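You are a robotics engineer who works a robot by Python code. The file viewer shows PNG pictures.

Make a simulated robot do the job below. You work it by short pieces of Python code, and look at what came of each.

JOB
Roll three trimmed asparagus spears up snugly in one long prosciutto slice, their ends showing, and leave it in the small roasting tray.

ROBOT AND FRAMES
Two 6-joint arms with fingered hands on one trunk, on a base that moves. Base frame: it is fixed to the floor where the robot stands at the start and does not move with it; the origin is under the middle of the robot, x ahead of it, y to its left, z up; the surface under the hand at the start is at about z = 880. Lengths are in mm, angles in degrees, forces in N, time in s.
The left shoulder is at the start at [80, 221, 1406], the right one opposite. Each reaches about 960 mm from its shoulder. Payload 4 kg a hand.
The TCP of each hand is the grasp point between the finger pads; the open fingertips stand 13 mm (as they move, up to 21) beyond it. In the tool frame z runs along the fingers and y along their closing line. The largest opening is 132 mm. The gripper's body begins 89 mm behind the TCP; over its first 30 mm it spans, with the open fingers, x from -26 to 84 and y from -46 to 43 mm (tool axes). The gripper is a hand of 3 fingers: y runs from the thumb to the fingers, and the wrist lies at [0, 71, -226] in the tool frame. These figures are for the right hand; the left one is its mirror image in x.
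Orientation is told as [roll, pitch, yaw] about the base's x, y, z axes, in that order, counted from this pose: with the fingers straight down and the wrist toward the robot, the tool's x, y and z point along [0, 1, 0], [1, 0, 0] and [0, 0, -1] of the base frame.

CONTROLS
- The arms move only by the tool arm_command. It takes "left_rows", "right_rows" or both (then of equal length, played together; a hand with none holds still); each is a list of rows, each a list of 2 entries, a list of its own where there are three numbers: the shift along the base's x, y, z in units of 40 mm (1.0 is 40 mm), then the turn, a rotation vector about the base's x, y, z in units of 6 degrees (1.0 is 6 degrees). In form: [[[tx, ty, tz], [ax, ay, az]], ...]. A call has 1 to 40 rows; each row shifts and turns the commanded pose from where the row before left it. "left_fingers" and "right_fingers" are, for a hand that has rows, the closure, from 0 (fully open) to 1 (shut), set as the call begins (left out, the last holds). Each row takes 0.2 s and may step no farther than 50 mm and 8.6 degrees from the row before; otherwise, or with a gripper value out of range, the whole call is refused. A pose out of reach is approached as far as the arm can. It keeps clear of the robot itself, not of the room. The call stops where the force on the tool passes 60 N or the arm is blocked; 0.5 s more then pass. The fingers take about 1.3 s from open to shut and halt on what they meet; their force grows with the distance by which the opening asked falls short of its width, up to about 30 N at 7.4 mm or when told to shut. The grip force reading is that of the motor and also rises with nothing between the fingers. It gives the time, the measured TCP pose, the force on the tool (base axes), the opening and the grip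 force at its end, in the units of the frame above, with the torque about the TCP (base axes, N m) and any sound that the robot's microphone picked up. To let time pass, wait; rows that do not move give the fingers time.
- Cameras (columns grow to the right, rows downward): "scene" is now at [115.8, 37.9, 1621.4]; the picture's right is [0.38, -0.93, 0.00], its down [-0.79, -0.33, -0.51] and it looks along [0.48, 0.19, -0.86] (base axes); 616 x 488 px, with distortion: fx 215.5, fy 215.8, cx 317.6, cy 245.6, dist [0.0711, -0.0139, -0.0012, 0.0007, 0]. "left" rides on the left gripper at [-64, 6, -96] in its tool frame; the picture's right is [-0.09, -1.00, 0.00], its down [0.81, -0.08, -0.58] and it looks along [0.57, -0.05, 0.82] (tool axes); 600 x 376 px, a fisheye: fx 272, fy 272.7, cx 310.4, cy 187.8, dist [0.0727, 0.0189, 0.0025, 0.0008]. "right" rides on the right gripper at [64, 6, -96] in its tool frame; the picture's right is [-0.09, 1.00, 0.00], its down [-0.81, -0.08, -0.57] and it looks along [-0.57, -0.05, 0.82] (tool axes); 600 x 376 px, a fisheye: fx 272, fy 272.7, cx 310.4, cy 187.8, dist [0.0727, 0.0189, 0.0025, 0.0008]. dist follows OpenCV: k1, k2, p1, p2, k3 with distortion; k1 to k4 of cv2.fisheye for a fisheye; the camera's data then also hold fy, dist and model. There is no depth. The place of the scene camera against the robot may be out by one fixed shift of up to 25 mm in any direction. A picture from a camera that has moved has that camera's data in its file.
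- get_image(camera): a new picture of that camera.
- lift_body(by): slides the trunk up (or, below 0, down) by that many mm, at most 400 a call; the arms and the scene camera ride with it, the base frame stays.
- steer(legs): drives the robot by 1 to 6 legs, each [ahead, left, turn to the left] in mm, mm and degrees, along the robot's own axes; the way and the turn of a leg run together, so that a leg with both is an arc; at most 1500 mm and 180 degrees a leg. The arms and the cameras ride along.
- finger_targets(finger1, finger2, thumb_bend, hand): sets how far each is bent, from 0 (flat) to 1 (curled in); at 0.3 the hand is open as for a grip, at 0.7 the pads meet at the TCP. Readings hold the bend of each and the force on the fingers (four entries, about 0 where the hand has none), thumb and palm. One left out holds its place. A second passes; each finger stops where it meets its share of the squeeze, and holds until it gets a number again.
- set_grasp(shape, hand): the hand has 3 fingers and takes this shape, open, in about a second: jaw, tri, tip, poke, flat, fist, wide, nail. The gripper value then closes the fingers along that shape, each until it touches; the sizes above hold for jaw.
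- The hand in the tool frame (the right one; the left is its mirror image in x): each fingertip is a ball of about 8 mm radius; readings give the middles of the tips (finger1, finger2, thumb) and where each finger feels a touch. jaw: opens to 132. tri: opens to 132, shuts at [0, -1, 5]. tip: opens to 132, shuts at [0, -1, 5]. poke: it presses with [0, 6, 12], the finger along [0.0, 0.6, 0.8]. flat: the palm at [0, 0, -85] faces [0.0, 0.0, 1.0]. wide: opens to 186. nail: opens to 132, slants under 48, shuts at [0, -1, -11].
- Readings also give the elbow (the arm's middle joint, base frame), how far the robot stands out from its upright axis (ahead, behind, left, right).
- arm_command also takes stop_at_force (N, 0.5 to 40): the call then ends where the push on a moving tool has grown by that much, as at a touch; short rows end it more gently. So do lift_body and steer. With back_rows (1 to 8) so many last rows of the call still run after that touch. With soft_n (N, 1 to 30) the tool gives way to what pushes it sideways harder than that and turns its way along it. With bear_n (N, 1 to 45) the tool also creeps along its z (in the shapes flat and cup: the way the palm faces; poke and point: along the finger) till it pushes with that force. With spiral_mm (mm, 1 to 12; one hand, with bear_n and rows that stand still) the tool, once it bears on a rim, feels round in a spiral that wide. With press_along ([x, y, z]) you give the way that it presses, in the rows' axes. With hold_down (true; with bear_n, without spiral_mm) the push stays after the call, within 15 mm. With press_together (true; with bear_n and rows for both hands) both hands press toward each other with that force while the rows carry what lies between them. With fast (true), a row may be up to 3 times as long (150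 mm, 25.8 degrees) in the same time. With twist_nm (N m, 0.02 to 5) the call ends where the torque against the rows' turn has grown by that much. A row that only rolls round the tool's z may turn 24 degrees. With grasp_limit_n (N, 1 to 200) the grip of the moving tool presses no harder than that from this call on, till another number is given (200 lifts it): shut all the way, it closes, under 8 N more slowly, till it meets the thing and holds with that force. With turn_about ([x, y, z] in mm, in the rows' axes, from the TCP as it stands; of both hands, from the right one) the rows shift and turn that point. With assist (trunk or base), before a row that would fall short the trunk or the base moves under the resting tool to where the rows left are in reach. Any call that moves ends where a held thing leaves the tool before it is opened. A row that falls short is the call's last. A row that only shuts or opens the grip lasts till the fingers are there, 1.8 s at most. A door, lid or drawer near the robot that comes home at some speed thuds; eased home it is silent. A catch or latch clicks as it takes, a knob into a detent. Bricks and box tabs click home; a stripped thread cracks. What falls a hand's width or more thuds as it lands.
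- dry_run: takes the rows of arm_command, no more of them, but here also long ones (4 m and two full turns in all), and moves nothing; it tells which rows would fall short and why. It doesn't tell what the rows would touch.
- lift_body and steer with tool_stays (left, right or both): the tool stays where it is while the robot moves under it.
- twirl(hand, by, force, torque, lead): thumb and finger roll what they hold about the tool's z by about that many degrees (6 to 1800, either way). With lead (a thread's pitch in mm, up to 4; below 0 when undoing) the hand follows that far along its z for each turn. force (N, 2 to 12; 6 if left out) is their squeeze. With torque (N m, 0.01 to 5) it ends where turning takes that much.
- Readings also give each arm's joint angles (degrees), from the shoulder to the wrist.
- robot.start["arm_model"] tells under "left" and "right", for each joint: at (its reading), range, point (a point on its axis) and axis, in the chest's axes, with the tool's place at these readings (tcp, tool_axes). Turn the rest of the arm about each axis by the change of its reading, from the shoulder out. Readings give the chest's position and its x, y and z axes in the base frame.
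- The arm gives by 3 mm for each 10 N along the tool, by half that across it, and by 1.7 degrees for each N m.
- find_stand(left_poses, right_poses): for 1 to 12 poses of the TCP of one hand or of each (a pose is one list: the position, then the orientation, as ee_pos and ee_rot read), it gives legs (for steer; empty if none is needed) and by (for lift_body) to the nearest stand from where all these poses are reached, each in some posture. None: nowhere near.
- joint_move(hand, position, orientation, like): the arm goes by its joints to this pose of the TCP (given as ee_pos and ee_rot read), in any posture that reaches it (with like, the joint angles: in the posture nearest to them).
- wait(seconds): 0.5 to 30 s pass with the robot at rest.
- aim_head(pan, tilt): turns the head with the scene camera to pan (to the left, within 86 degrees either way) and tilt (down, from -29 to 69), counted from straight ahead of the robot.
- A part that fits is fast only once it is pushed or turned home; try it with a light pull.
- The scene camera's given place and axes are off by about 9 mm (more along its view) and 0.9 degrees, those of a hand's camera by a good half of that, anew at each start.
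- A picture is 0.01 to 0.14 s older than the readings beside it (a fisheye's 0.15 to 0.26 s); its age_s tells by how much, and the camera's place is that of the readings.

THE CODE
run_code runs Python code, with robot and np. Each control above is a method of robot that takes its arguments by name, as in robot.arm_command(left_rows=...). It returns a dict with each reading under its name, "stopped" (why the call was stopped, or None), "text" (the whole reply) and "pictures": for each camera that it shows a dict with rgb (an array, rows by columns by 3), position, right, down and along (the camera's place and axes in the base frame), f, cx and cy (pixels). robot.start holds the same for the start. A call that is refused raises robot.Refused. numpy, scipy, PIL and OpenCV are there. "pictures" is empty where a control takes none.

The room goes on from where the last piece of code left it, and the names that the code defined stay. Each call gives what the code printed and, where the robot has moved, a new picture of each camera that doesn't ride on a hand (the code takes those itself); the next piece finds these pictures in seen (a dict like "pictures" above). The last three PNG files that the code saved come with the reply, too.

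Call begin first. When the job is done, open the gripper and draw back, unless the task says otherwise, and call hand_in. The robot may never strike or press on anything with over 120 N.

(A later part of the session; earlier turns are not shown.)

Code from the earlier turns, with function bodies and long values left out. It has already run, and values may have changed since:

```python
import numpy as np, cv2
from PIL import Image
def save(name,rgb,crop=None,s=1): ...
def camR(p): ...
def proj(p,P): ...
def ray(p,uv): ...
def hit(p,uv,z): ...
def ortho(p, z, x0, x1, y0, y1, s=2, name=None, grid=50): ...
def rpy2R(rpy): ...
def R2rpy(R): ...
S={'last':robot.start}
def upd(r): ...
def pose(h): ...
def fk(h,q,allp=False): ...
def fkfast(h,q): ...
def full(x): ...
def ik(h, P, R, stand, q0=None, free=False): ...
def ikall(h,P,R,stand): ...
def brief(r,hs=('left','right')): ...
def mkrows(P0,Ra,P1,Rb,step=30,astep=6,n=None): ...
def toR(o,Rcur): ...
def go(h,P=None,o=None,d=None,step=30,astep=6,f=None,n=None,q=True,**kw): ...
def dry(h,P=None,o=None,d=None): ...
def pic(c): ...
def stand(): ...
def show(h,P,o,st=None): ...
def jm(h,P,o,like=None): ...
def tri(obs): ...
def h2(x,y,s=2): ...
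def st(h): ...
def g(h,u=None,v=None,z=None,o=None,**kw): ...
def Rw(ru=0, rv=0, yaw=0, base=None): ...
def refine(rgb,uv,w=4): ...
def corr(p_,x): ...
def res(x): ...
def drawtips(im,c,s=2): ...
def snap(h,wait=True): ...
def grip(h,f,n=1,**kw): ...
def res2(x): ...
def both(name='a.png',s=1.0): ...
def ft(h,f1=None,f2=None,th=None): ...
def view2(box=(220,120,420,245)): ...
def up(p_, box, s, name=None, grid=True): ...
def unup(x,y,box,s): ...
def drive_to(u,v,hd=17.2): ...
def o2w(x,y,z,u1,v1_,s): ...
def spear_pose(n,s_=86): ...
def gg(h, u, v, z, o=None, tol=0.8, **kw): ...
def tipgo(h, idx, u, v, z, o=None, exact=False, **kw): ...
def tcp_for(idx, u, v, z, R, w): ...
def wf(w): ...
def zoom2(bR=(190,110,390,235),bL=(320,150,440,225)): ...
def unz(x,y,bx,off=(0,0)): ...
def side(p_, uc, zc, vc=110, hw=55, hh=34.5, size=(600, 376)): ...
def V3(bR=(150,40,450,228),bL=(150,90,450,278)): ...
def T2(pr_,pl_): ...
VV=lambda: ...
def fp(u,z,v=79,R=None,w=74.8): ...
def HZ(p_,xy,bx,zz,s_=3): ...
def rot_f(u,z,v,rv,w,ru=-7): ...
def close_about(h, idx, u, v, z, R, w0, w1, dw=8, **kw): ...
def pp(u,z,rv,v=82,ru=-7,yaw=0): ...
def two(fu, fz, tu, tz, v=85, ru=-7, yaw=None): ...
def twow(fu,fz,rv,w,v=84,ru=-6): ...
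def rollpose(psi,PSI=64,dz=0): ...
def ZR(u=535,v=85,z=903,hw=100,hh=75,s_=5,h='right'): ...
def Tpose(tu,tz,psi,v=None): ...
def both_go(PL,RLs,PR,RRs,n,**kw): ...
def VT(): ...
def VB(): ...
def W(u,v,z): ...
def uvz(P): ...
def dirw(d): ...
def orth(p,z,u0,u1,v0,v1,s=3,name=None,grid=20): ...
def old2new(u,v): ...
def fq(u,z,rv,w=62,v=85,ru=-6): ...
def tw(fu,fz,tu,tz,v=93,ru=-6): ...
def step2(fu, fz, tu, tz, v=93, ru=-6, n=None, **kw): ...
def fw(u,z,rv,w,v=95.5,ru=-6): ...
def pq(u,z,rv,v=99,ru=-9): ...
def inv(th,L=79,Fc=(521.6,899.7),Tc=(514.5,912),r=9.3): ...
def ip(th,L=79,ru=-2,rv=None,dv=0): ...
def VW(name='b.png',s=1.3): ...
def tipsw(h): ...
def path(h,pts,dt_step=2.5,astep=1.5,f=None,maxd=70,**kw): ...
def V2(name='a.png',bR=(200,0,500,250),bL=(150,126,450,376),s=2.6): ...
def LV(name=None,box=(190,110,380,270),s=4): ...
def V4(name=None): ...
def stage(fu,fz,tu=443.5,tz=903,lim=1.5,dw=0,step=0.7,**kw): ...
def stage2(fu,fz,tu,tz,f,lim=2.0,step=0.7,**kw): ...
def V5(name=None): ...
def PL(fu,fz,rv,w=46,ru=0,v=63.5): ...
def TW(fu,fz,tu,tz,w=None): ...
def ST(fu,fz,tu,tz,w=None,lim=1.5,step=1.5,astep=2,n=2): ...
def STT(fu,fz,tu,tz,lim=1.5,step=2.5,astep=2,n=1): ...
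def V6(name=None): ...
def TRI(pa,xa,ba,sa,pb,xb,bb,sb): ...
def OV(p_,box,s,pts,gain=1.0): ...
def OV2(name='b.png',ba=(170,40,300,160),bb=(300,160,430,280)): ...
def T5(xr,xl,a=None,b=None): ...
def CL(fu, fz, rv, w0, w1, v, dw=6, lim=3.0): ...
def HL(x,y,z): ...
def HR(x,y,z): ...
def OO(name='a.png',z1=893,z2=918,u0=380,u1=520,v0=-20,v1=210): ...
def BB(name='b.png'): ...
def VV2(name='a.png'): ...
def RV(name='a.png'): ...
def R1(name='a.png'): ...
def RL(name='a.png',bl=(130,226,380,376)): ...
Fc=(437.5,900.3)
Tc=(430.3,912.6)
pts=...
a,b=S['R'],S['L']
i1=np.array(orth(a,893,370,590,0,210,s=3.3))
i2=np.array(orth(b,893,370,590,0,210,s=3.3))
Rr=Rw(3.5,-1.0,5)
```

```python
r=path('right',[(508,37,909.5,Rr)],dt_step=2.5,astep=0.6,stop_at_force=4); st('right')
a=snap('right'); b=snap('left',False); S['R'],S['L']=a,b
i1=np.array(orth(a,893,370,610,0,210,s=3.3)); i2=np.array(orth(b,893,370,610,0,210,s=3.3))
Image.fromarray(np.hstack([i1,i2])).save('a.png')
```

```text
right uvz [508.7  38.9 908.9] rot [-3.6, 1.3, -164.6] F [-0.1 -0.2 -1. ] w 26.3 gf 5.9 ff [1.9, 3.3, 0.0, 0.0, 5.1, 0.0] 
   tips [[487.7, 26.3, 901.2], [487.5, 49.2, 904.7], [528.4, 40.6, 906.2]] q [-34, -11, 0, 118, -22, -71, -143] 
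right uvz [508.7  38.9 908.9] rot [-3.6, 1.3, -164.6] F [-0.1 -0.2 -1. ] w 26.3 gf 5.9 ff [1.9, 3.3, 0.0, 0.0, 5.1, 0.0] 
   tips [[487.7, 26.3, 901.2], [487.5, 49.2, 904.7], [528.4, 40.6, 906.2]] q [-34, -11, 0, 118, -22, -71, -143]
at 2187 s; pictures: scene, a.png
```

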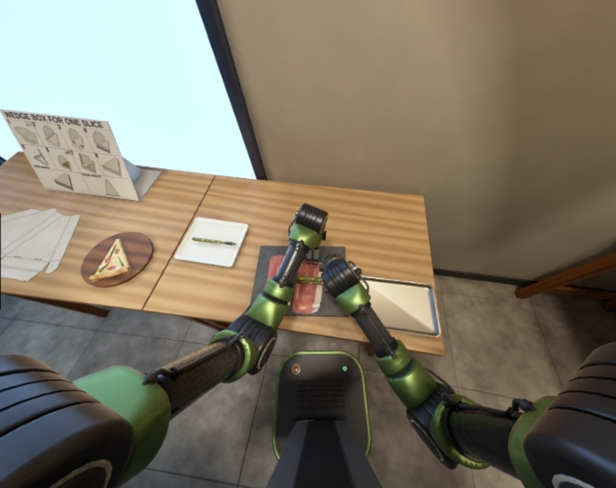

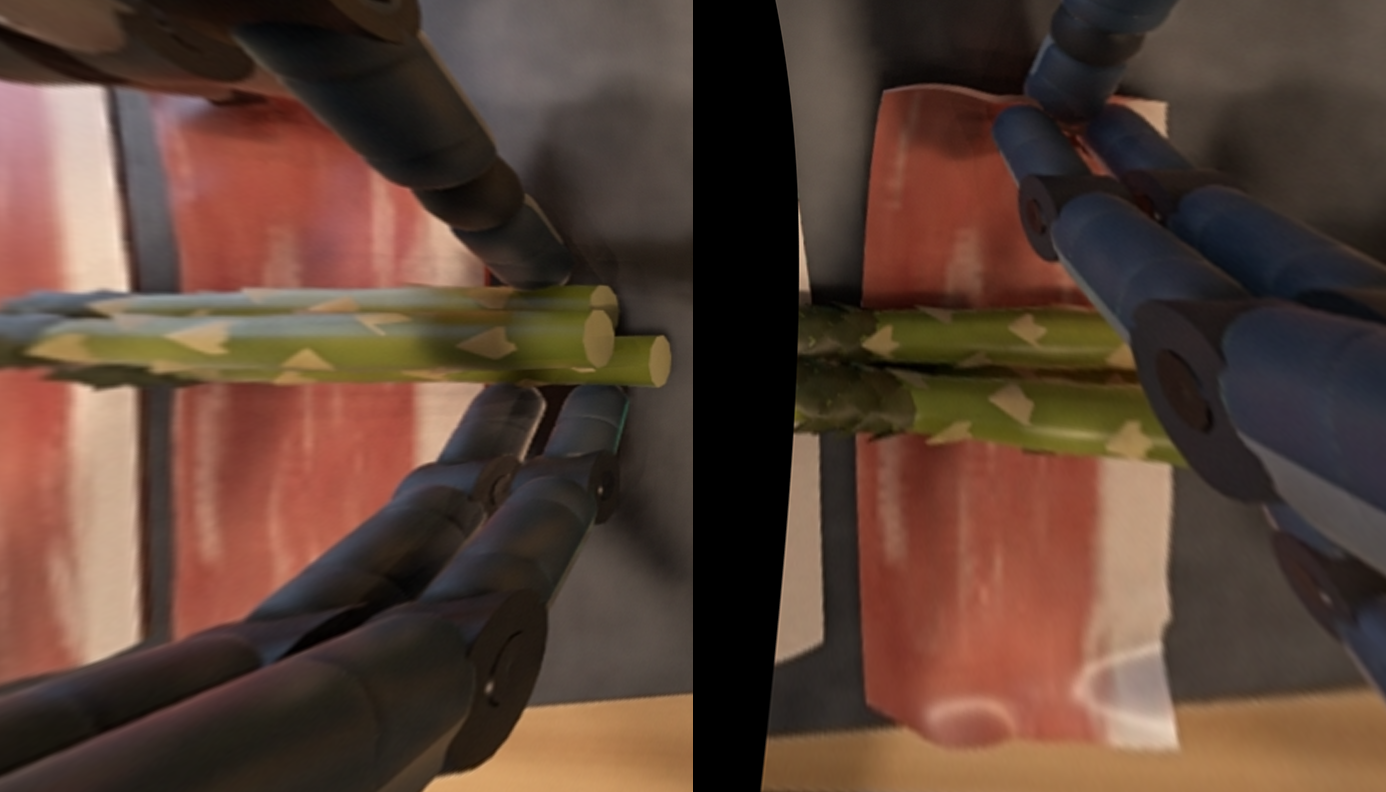

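```python
Fc=(516.0,900.3); Tc=(508.8,912.6)
def IV(t,L,rv_,v=107): return pp(*inv(t,L,Fc,Tc,8.3),rv_,v,0,0)
pts=[IV(t,L,rv_) for t,L,rv_ in ((25,70,15),(45,70.5,10),(65,71,4),(90,71,-3),(110,71,-10),(125,71,-15))]
r=path('left',pts,dt_step=2.5,astep=1.5); st('left'); st('right')
RL(bl=(150,196,450,376))
```

```text
left uvz [490.8 107.4 952.3] rot [-0.3, 14.9, -169.6] F [ 0.  -0.5  0.2] w 0.2 gf 3.8 ff [0.0, 0.1, 0.0, 0.1, 0.1, 0.0] 
   tips [[488.4, 118.8, 946.0], [488.8, 95.8, 944.7], [497.9, 108.0, 949.0]] q [-42, -17, 0, 126, -32, -64, -143] 
left uvz [490.8 107.4 952.3] rot [-0.3, 14.9, -169.6] F [ 0.  -0.5  0.2] w 0.2 gf 3.8 ff [0.0, 0.1, 0.0, 0.1, 0.1, 0.0] 
   tips [[488.4, 118.8, 946.0], [488.8, 95.8, 944.7], [497.9, 108.0, 949.0]] q [-42, -17, 0, 126, -32, -64, -143] 
right uvz [508.5  39.3 908.9] rot [-3.6, 1.3, -164.6] F [-0.1 -1.  -0.6] w 26.3 gf 5.2 ff [1.8, 3.4, 0.0, 0.0, 5.2, 0.0] 
   tips [[487.4, 26.6, 901.2], [487.3, 49.5, 904.7], [528.1, 40.9, 906.2]] q [-34, -11, 0, 118, -22, -71, -143]
at 2201 s; pictures: scene, a.png
```

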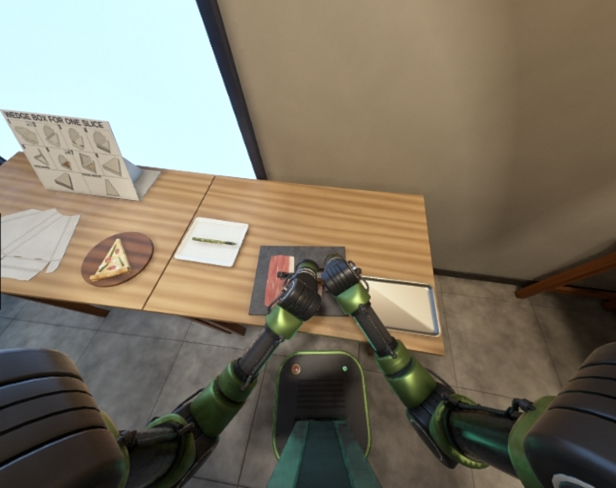

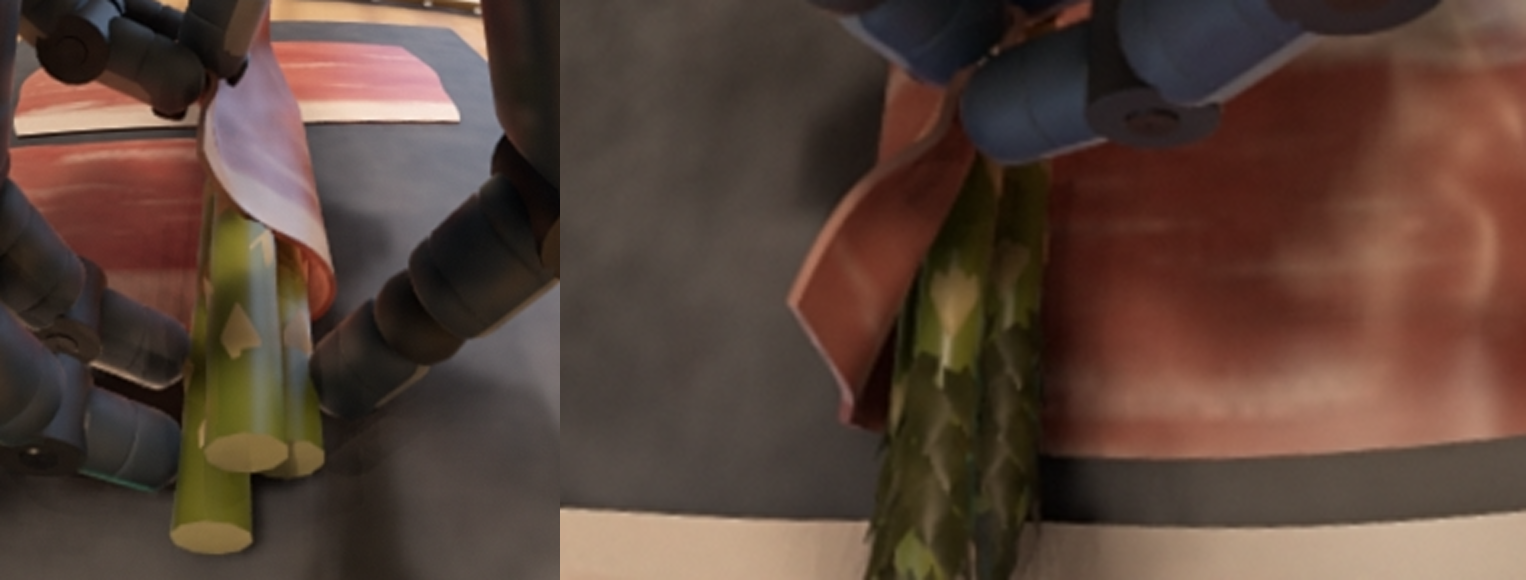

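```python
pts=[IV(t,L,rv_,v_) for t,L,rv_,v_ in ((140,72,-20,106.5),(155,72,-26,106),(168,71,-30,106))]
dry('left',W(*pts[-1][:3]),pts[-1][3])
r=path('left',pts,dt_step=2,astep=1.5); st('left'); st('right')
RL(bl=(150,196,450,376))
```

```text
every row is in reach
left fingertips at the last pose, as now bent (base frame): [[420.0, 268.0, 924.0], [425.0, 245.0, 923.0], [431.0, 258.0, 930.0]]
left uvz [476.6 106.  930.9] rot [0.2, 29.7, -169.4] F [-0.   0.3  0.3] w 0.2 gf 2.6 ff [0.1, 0.0, 0.0, 0.0, 0.0, 0.1] 
   tips [[475.9, 117.4, 924.2], [476.6, 94.3, 923.1], [484.3, 106.6, 929.5]] q [-52, -26, 0, 122, -58, -52, -117] 
left uvz [476.6 106.  930.9] rot [0.2, 29.7, -169.4] F [-0.   0.3  0.3] w 0.2 gf 2.6 ff [0.1, 0.0, 0.0, 0.0, 0.0, 0.1] 
   tips [[475.9, 117.4, 924.2], [476.6, 94.3, 923.1], [484.3, 106.6, 929.5]] q [-52, -26, 0, 122, -58, -52, -117] 
right uvz [508.4  39.3 909. ] rot [-3.6, 1.4, -164.5] F [ 0.2  0.2 -0.4] w 26.3 gf 5.7 ff [1.7, 3.6, 0.0, 0.0, 5.0, 0.0] 
   tips [[487.4, 26.6, 901.3], [487.2, 49.5, 904.8], [528.1, 41.0, 906.4]] q [-34, -11, 0, 118, -21, -71, -143]
at 2208 s; pictures: scene, a.png
```

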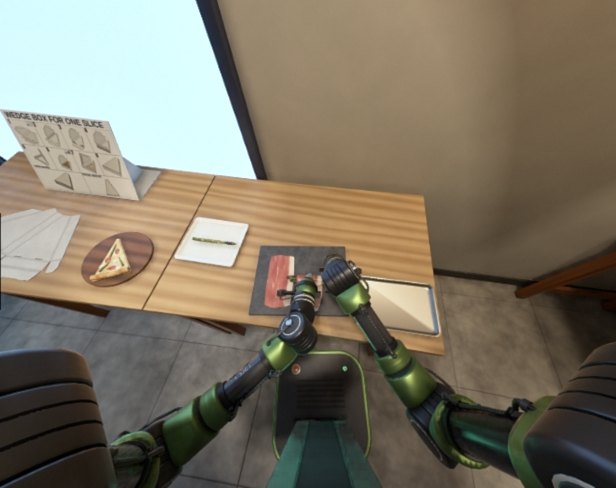

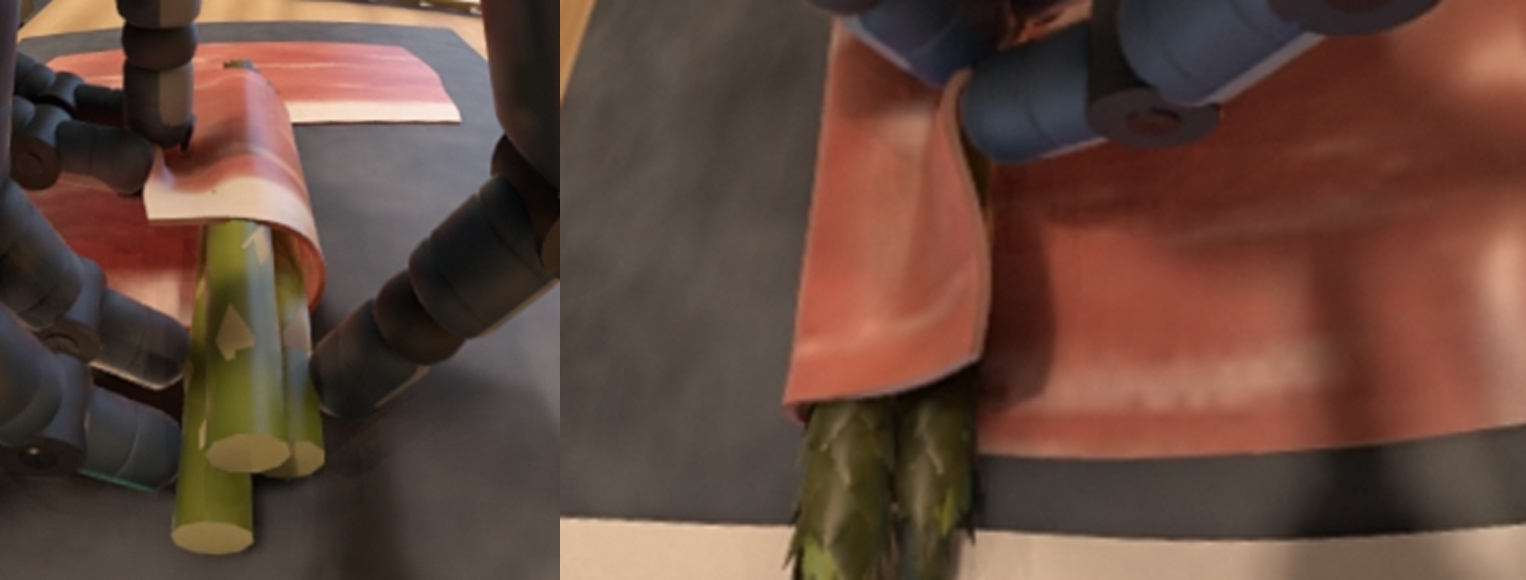

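```python
r=path('left',[pp(481,917,-30,106,0,0)],dt_step=1.5,astep=1.5); st('left')
RL('b.png',bl=(150,196,450,376))
YL=0; VL=106
T_=tipsw('left'); tu,tz=T_[2][0],T_[2][2]
ST(tu-22,tz-12,tu,tz+0.5,step=4,n=3,lim=3)
ST(tu-33,tz-14,tu-1,tz+4,step=4,n=2,lim=3)
c=uvz(pose('left')[0]); Rl=pose('left')[1]
r=path('left',[(c[0]-8,c[1],c[2]+14,Rl),(c[0]-15,c[1],c[2]+30,Rl)],dt_step=3); st('left')
RL(bl=(150,196,450,376))
```

```text
left uvz [477.5 106.7 923. ] rot [0.1, 30.1, -169.3] F [-1.2 -0.1  0.8] w 0.2 gf 2.9 ff [0.1, 0.0, 0.1, 0.1, 0.1, 0.1] 
   tips [[476.9, 118.1, 916.3], [477.6, 95.0, 915.2], [485.2, 107.3, 921.7]] q [-51, -26, 0, 121, -59, -50, -115] 
left uvz [477.5 106.7 923. ] rot [0.1, 30.1, -169.3] F [-1.2 -0.1  0.8] w 0.2 gf 2.9 ff [0.1, 0.0, 0.1, 0.1, 0.1, 0.1] 
   tips [[476.9, 118.1, 916.3], [477.6, 95.0, 915.2], [485.2, 107.3, 921.7]] q [-51, -26, 0, 121, -59, -50, -115] 
left uvz [472.8 105.4 916.9] rot [0.0, 27.4, -169.8] F [ 0.8  0.5 -0.2] w 10.0 gf 0.0 ff [0.0, 0.1, 0.0, 0.0, 0.0, 0.0] 
   tips [[465.2, 117.1, 906.5], [463.8, 93.1, 907.1], [487.8, 105.5, 919.2]] q [-51, -26, 0, 121, -55, -51, -118] 
left uvz [465.8 106.7 922.6] rot [0.1, 27.9, -169.4] F [ 0.3 -0.5  0.6] w 19.5 gf 0.1 ff [0.1, 0.0, 0.0, 0.0, 0.0, 0.0] 
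   tips [[452.2, 118.5, 910.0], [452.6, 94.7, 908.8], [484.7, 106.8, 928.3]] q [-52, -26, 0, 122, -57, -53, -116] 
left uvz [451.  106.7 952.4] rot [0.0, 27.9, -169.4] F [ 0.5  0.9 -0.8] w 19.5 gf 0.1 ff [0.1, 0.0, 0.1, 0.1, 0.0, 0.1] 
   tips [[437.4, 118.5, 939.8], [437.8, 94.7, 938.6], [469.9, 106.8, 958.1]] q [-56, -28, 0, 128, -56, -58, -119] 
left uvz [451.  106.7 952.4] rot [0.0, 27.9, -169.4] F [ 0.5  0.9 -0.8] w 19.5 gf 0.1 ff [0.1, 0.0, 0.1, 0.1, 0.0, 0.1] 
   tips [[437.4, 118.5, 939.8], [437.8, 94.7, 938.6], [469.9, 106.8, 958.1]] q [-56, -28, 0, 128, -56, -58, -119]
at 2220 s; pictures: scene, b.png, a.png
```

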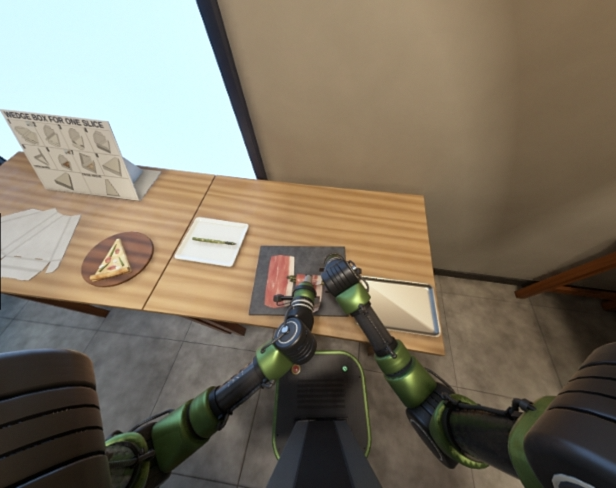

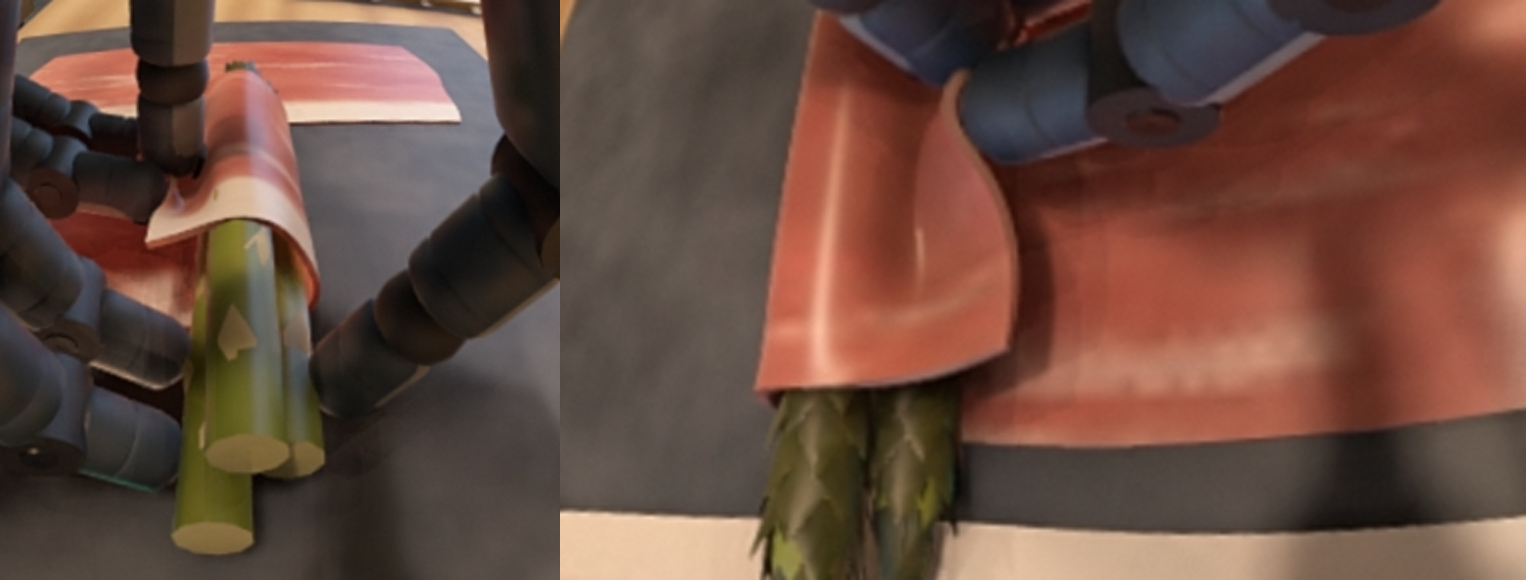

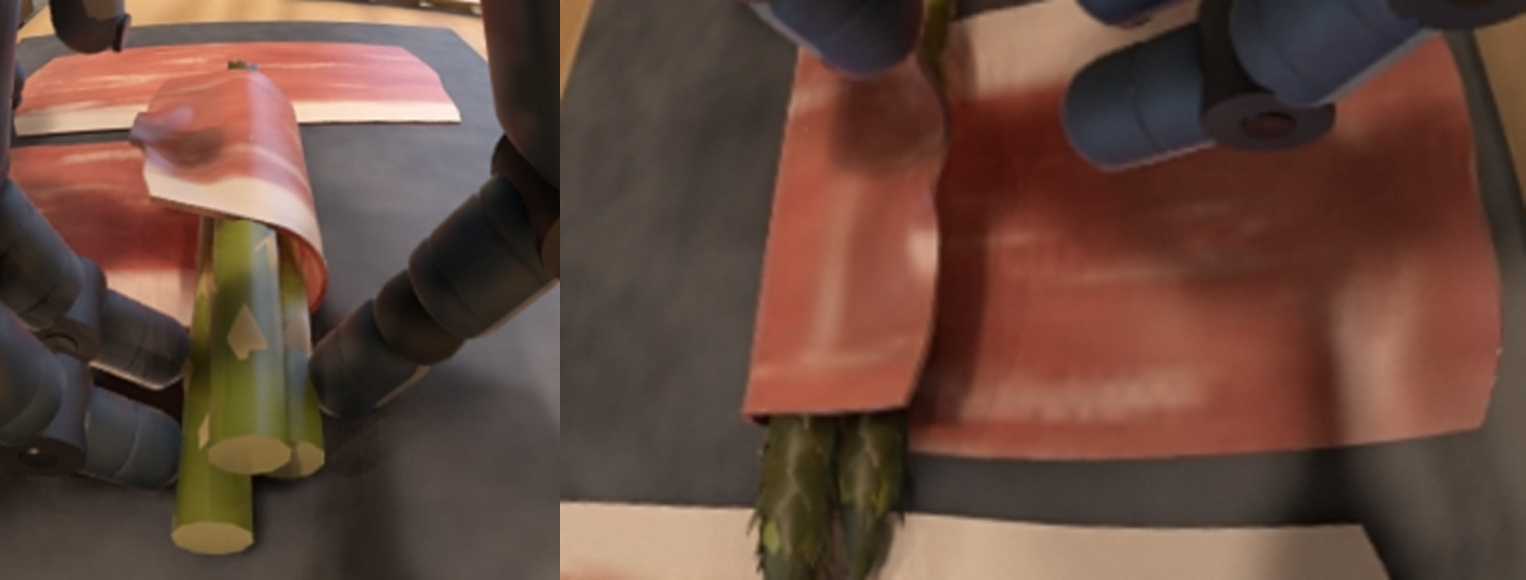

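```python
a,b=S['R'],S['L']; ba=(160,10,440,300); bl=(150,196,450,376); sl=580/180
def TR(xr,xl): return TRI(a,xr,ba,2,b,(xl[0]-560,xl[1]),bl,sl)
print('far corner',TR((150,97),(908,403)),'mid',TR((132,125),(938,235)),TR((143,155),(946,130)))
for n_,xy in [('left rear corner',(1483,425)),('bump',(1502,330)),('mid',(1478,200)),('right',(1445,35))]:
    print(n_,HZ(b,(xy[0]-560,xy[1]),bl,894,sl))
r=path('left',[PL(400,950,-20,w=20,v=106),PL(365,925,-22,w=20,v=100)],dt_step=4,astep=2); st('left')
A1=b; V5('a.png')
Image.fromarray(np.array(orth(S['L'],893,350,530,30,190,s=4))).save('b.png')
```

```text
far corner (array([477.9, 154.3, 914.8]), 4.69) mid (array([475.8, 126.5, 917.5]), 3.62) (array([480.1, 106.6, 916.9]), 1.29)
left rear corner [396.6 158.4 894. ]
bump [392.2 144.5 894. ]
mid [392.9 123.2 894. ]
right [393.3  91.9 894. ]
left uvz [380.  100.1 936.1] rot [-0.1, 21.8, -169.3] F [ 0.3  0.1 -0.2] w 19.6 gf 0.1 ff [0.0, 0.0, 0.0, 0.0, 0.0, 0.0] 
   tips [[365.1, 111.9, 925.0], [365.5, 88.1, 923.8], [399.4, 100.3, 939.8]] q [-70, -32, 0, 130, -56, -71, -111] 
left uvz [380.  100.1 936.1] rot [-0.1, 21.8, -169.3] F [ 0.3  0.1 -0.2] w 19.6 gf 0.1 ff [0.0, 0.0, 0.0, 0.0, 0.0, 0.0] 
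   tips [[365.1, 111.9, 925.0], [365.5, 88.1, 923.8], [399.4, 100.3, 939.8]] q [-70, -32, 0, 130, -56, -71, -111]
at 2228 s; pictures: scene, a.png, b.png
```

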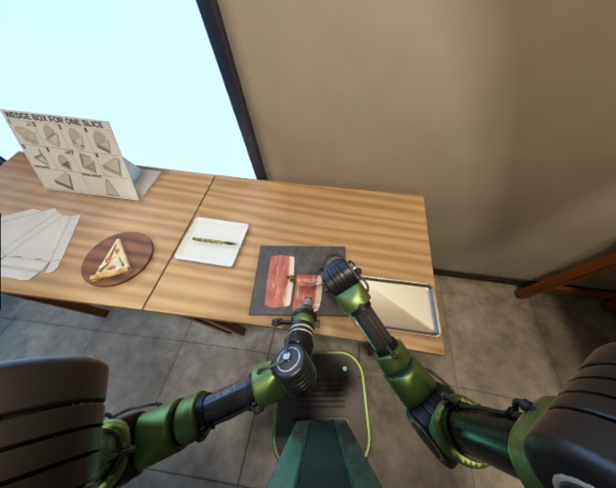

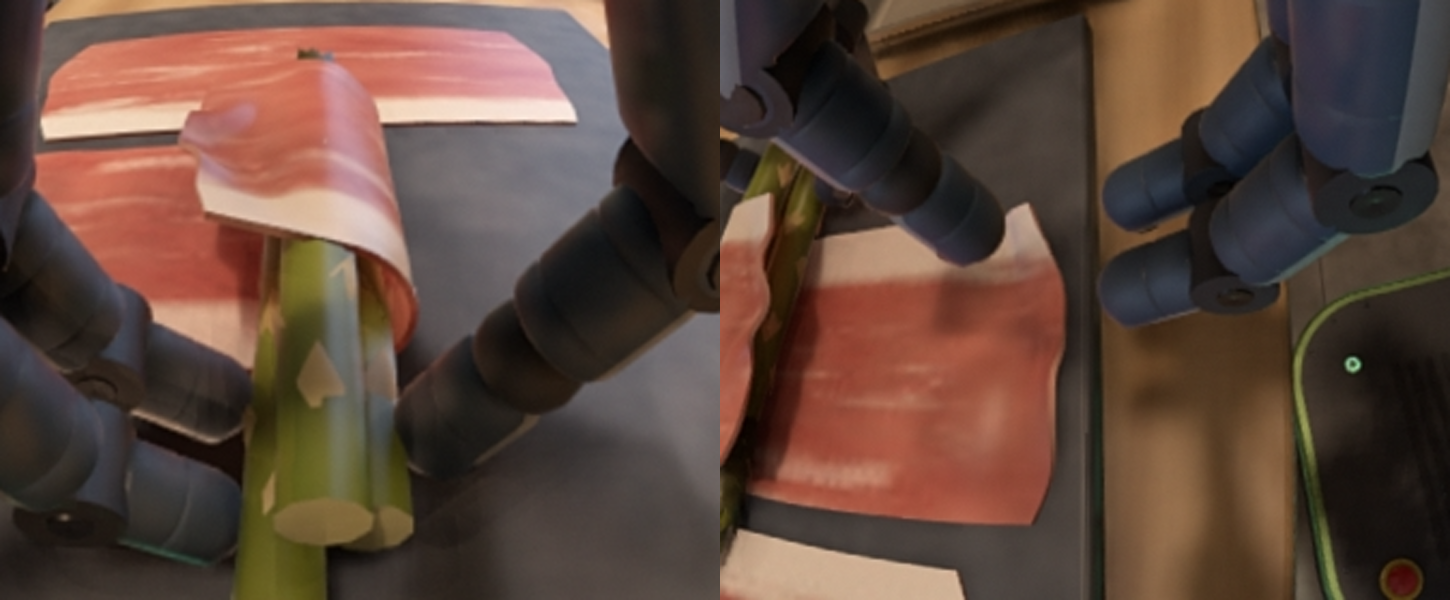

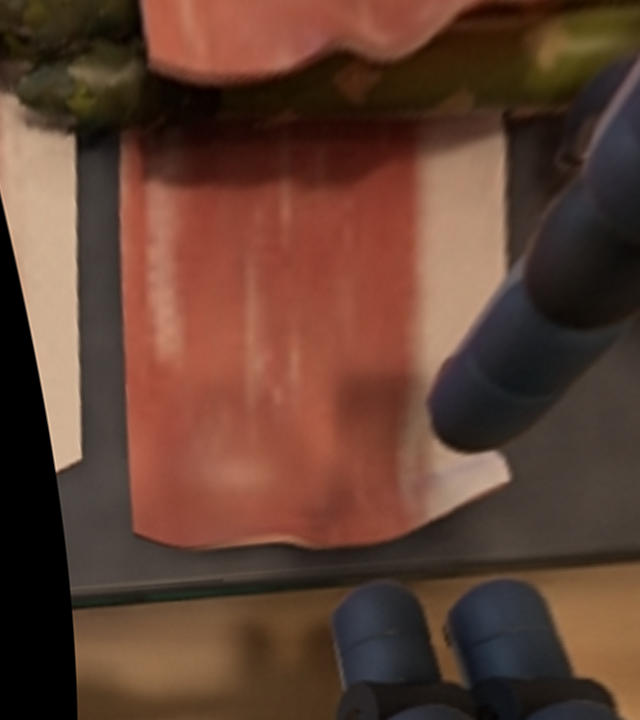

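```python
YL=0; VL=111
p,w_,rv_=TW(372,902,409,911); print(w_,rv_)
r=path('left',[p],dt_step=3,astep=2,f=wf(w_)); st('left')
p,_,_=TW(372,891.5,409,900.5)
r=path('left',[p],dt_step=0.7,astep=1,stop_at_force=1.5); st('left')
V5('a.png')
```

```text
21.678865529319545 -12.166473243816768
left uvz [389.1 109.4 909.5] rot [0.2, 12.5, -169.6] F [ 0.4  0.1 -0.4] w 21.1 gf 0.1 ff [0.0, 0.0, 0.0, 0.1, 0.0, 0.1] 
   tips [[370.9, 121.3, 900.4], [372.0, 97.4, 899.6], [409.9, 109.2, 909.6]] q [-57, -30, 0, 129, -42, -66, -123] 
left uvz [389.1 109.4 909.5] rot [0.2, 12.5, -169.6] F [ 0.4  0.1 -0.4] w 21.1 gf 0.1 ff [0.0, 0.0, 0.0, 0.1, 0.0, 0.1] 
   tips [[370.9, 121.3, 900.4], [372.0, 97.4, 899.6], [409.9, 109.2, 909.6]] q [-57, -30, 0, 129, -42, -66, -123] 
left uvz [388.5 111.4 903.6] rot [0.3, 12.4, -169.7] F [ 0.3 -0.2  1. ] w 21.7 gf 0.1 ff [0.0, 0.0, 0.0, 0.1, 0.0, 0.1] 
   tips [[370.3, 123.4, 894.5], [371.4, 99.5, 893.8], [409.3, 111.2, 903.7]] q [-57, -30, 0, 128, -42, -64, -123] STOP stopped in row 14 (left hand): the force on the tool changed by as much as was asked; the commanded pose now lies on the row's line, as far along as the tool got
left uvz [388.5 111.4 903.6] rot [0.3, 12.4, -169.7] F [ 0.3 -0.2  1. ] w 21.7 gf 0.1 ff [0.0, 0.0, 0.0, 0.1, 0.0, 0.1] 
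   tips [[370.3, 123.4, 894.5], [371.4, 99.5, 893.8], [409.3, 111.2, 903.7]] q [-57, -30, 0, 128, -42, -64, -123] STOP stopped in row 14 (left hand): the force on the tool changed by as much as was asked; the commanded pose now lies on the row's line, as far along as the tool got
at 2237 s; pictures: scene, a.png
```

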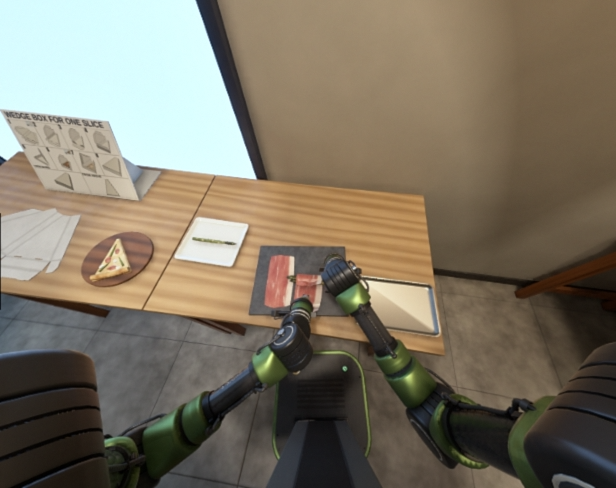

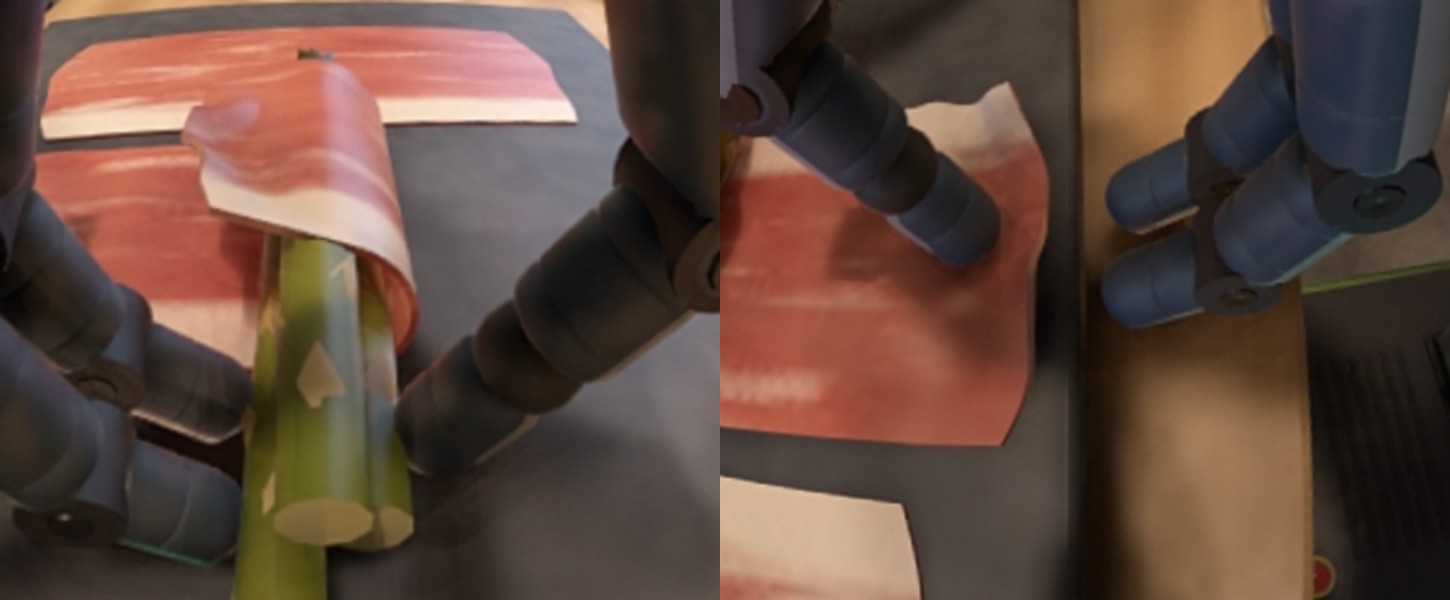

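```python
c=uvz(pose('left')[0]); Rl=pose('left')[1]
r=path('left',[(c[0],c[1],c[2]-0.8,Rl),(c[0]-9,c[1],c[2]-1.0,Rl)],dt_step=1.2); st('left')
V5('a.png')
```

```text
left uvz [380.4 112.1 903.3] rot [-0.2, 12.1, -169.8] F [1.5 0.  1.3] w 22.1 gf 0.1 ff [0.0, 0.1, 0.1, 0.0, 0.0, 0.0] 
   tips [[362.1, 124.1, 894.4], [363.2, 100.2, 893.5], [401.2, 111.9, 903.3]] q [-59, -31, 0, 128, -43, -66, -121] 
left uvz [380.4 112.1 903.3] rot [-0.2, 12.1, -169.8] F [1.5 0.  1.3] w 22.1 gf 0.1 ff [0.0, 0.1, 0.1, 0.0, 0.0, 0.0] 
   tips [[362.1, 124.1, 894.4], [363.2, 100.2, 893.5], [401.2, 111.9, 903.3]] q [-59, -31, 0, 128, -43, -66, -121]
at 2243 s; pictures: scene, a.png
```

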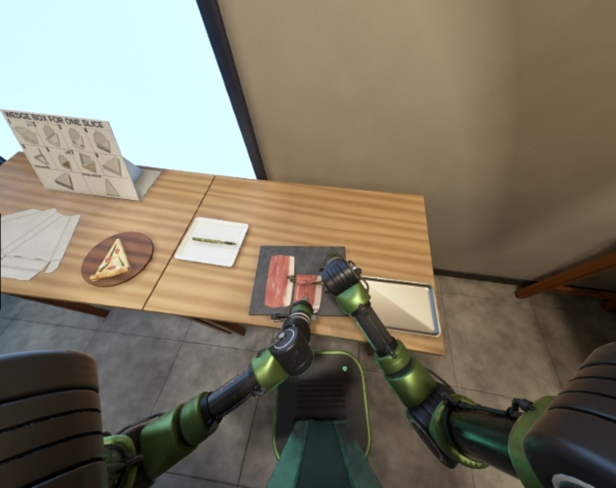

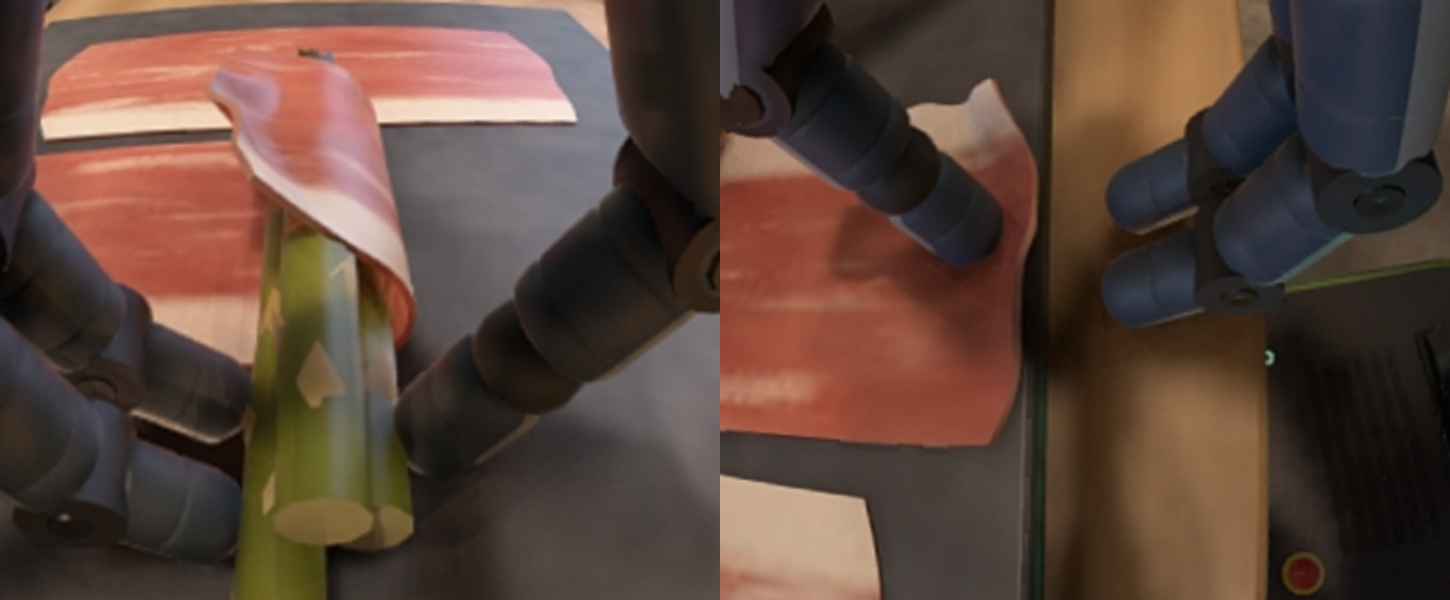

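```python
c=uvz(pose('left')[0]); Rl=pose('left')[1]
r=path('left',[(c[0],c[1],c[2]+12,Rl),(c[0]+10,c[1],c[2]+45,Rl)],dt_step=4); 
YL=0
r=path('left',[PL(420,955,-5,w=45,v=111),PL(470,958,0,w=45,v=111),PL(503,950,0,w=45,v=111)],dt_step=5,astep=2,f=wf(45)); st('left')
V5('a.png')
```

```text
left uvz [391. 111. 947.] rot [-0.1, 12.0, -169.8] F [-0.1  0.  -0.9] w 20.4 gf 0.1 ff [0.1, 0.0, 0.0, 0.1, 0.1, 0.0] 
   tips [[372.7, 123.0, 938.1], [373.8, 99.1, 937.2], [411.6, 111.0, 946.7]] q [-56, -29, 0, 135, -39, -71, -129] 
left uvz [532.4 111.3 954.2] rot [0.2, 0.0, -169.6] F [0.4 0.4 0. ] w 44.3 gf 0.1 ff [0.0, 0.0, 0.0, 0.0, 0.0, 0.0] 
   tips [[502.7, 123.5, 949.2], [501.6, 99.4, 947.7], [564.7, 111.3, 949.5]] q [-32, -3, 0, 119, -16, -78, -157] 
left uvz [532.4 111.3 954.2] rot [0.2, 0.0, -169.6] F [0.4 0.4 0. ] w 44.3 gf 0.1 ff [0.0, 0.0, 0.0, 0.0, 0.0, 0.0] 
   tips [[502.7, 123.5, 949.2], [501.6, 99.4, 947.7], [564.7, 111.3, 949.5]] q [-32, -3, 0, 119, -16, -78, -157]
at 2256 s; pictures: scene, a.png
```

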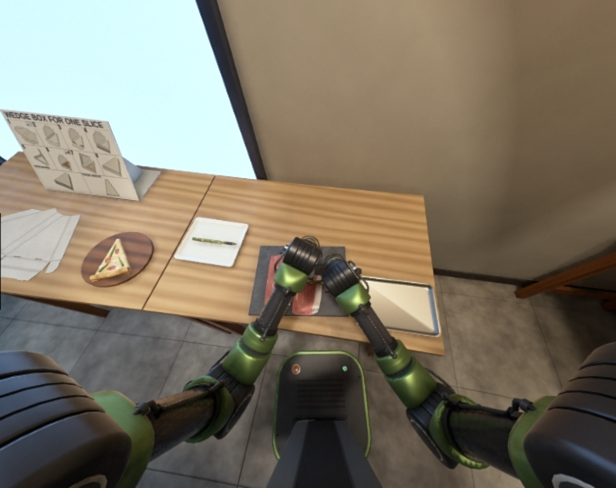

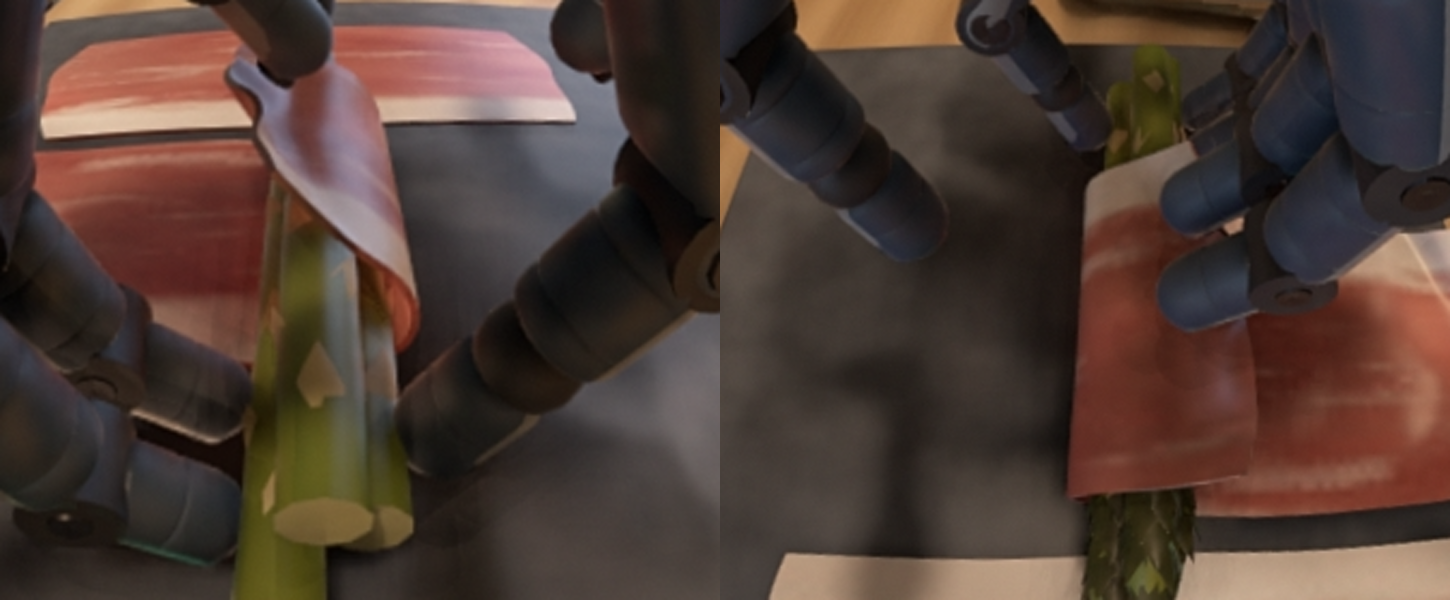

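```python
pts=[PL(504,938,0,w=45,v=111),PL(499,931.5,0,w=45,v=111),PL(493,925,0,w=45,v=111),PL(489.5,917,0,w=45,v=111)]
r=path('left',pts,dt_step=2,astep=2,stop_at_force=2.5); st('left'); st('right')
V5('a.png')
```

```text
left uvz [519.4 110.5 924. ] rot [-0.4, -0.2, -169.2] F [-0.3  0.1  0.9] w 44.7 gf 0.0 ff [0.0, 0.1, 0.0, 0.1, 0.0, 0.0] 
   tips [[488.7, 122.8, 919.3], [488.3, 98.7, 918.5], [551.7, 110.8, 919.2]] q [-33, -6, 0, 116, -18, -74, -154] 
left uvz [519.4 110.5 924. ] rot [-0.4, -0.2, -169.2] F [-0.3  0.1  0.9] w 44.7 gf 0.0 ff [0.0, 0.1, 0.0, 0.1, 0.0, 0.0] 
   tips [[488.7, 122.8, 919.3], [488.3, 98.7, 918.5], [551.7, 110.8, 919.2]] q [-33, -6, 0, 116, -18, -74, -154] 
right uvz [508.5  39.  908.8] rot [-3.7, 1.3, -164.6] F [-0.2 -1.1 -1.2] w 26.7 gf 5.4 ff [1.9, 3.1, 0.0, 0.0, 5.2, 0.1] 
   tips [[487.5, 26.4, 901.1], [487.4, 49.3, 904.6], [528.2, 40.7, 906.1]] q [-34, -11, 0, 118, -22, -71, -143]
at 2264 s; pictures: scene, a.png
```

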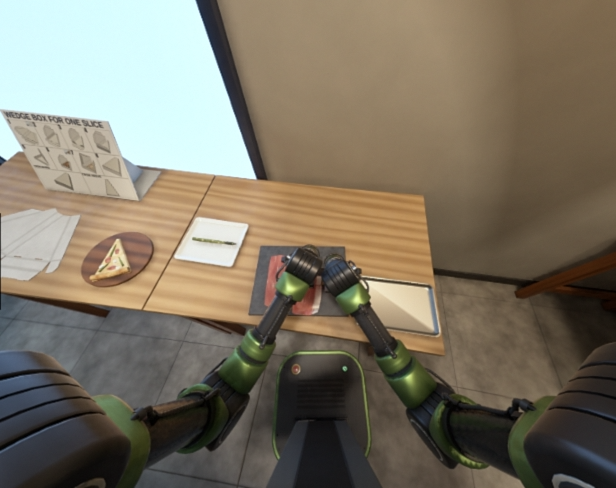

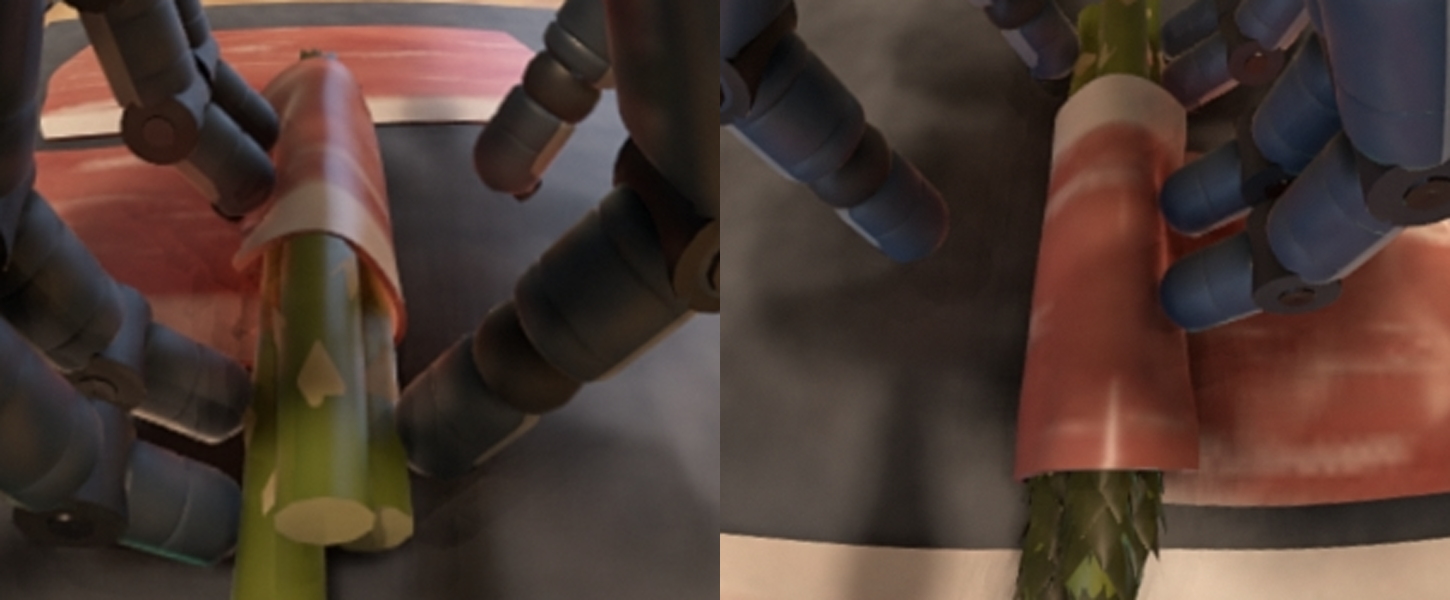

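```python
import time
r=path('left',[PL(490.5,914.5,0,w=45,v=111)],dt_step=1,astep=2,stop_at_force=2); st('left')
t0=time.time(); upd(robot.wait(seconds=30)); print('wall',time.time()-t0)
ims=[up(snap('right'),(210,20,360,180),3)]
r=path('left',[PL(476,918,0,w=45,v=111),PL(466,932,0,w=45,v=111)],dt_step=4,astep=2)
ims.append(up(snap('right'),(210,20,360,180),3))
upd(robot.wait(seconds=5))
ims.append(up(snap('right'),(210,20,360,180),3))
Image.fromarray(np.hstack(ims)).save('a.png')
```

```text
left uvz [520.8 111.7 920.1] rot [0.1, 0.3, -169.7] F [-0.4  0.6  1.4] w 44.4 gf 0.1 ff [0.0, 0.0, 0.0, 0.0, 0.1, 0.1] 
   tips [[490.1, 124.2, 915.0], [489.6, 100.1, 914.5], [553.1, 111.7, 915.6]] q [-33, -6, 0, 116, -17, -73, -155] STOP stopped in row 5 (left hand): the force on the tool changed by as much as was asked; the commanded pose now lies on the row's line, as far along as the tool got
left uvz [520.8 111.7 920.1] rot [0.1, 0.3, -169.7] F [-0.4  0.6  1.4] w 44.4 gf 0.1 ff [0.0, 0.0, 0.0, 0.0, 0.1, 0.1] 
   tips [[490.1, 124.2, 915.0], [489.6, 100.1, 914.5], [553.1, 111.7, 915.6]] q [-33, -6, 0, 116, -17, -73, -155] STOP stopped in row 5 (left hand): the force on the tool changed by as much as was asked; the commanded pose now lies on the row's line, as far along as the tool got
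wall 130.11794757843018
left uvz [497.5 110.  937.6] rot [0.2, -0.2, -169.2] F [-0.3 -0.  -0.5] w 44.8 gf 0.0 ff [0.0, 0.1, 0.0, 0.0, 0.1, 0.0] 
   tips [[466.7, 122.3, 932.8], [466.3, 98.2, 932.2], [529.8, 110.3, 932.8]] q [-35, -9, 0, 121, -18, -77, -153] 
at 2308 s; pictures: scene, a.png
```

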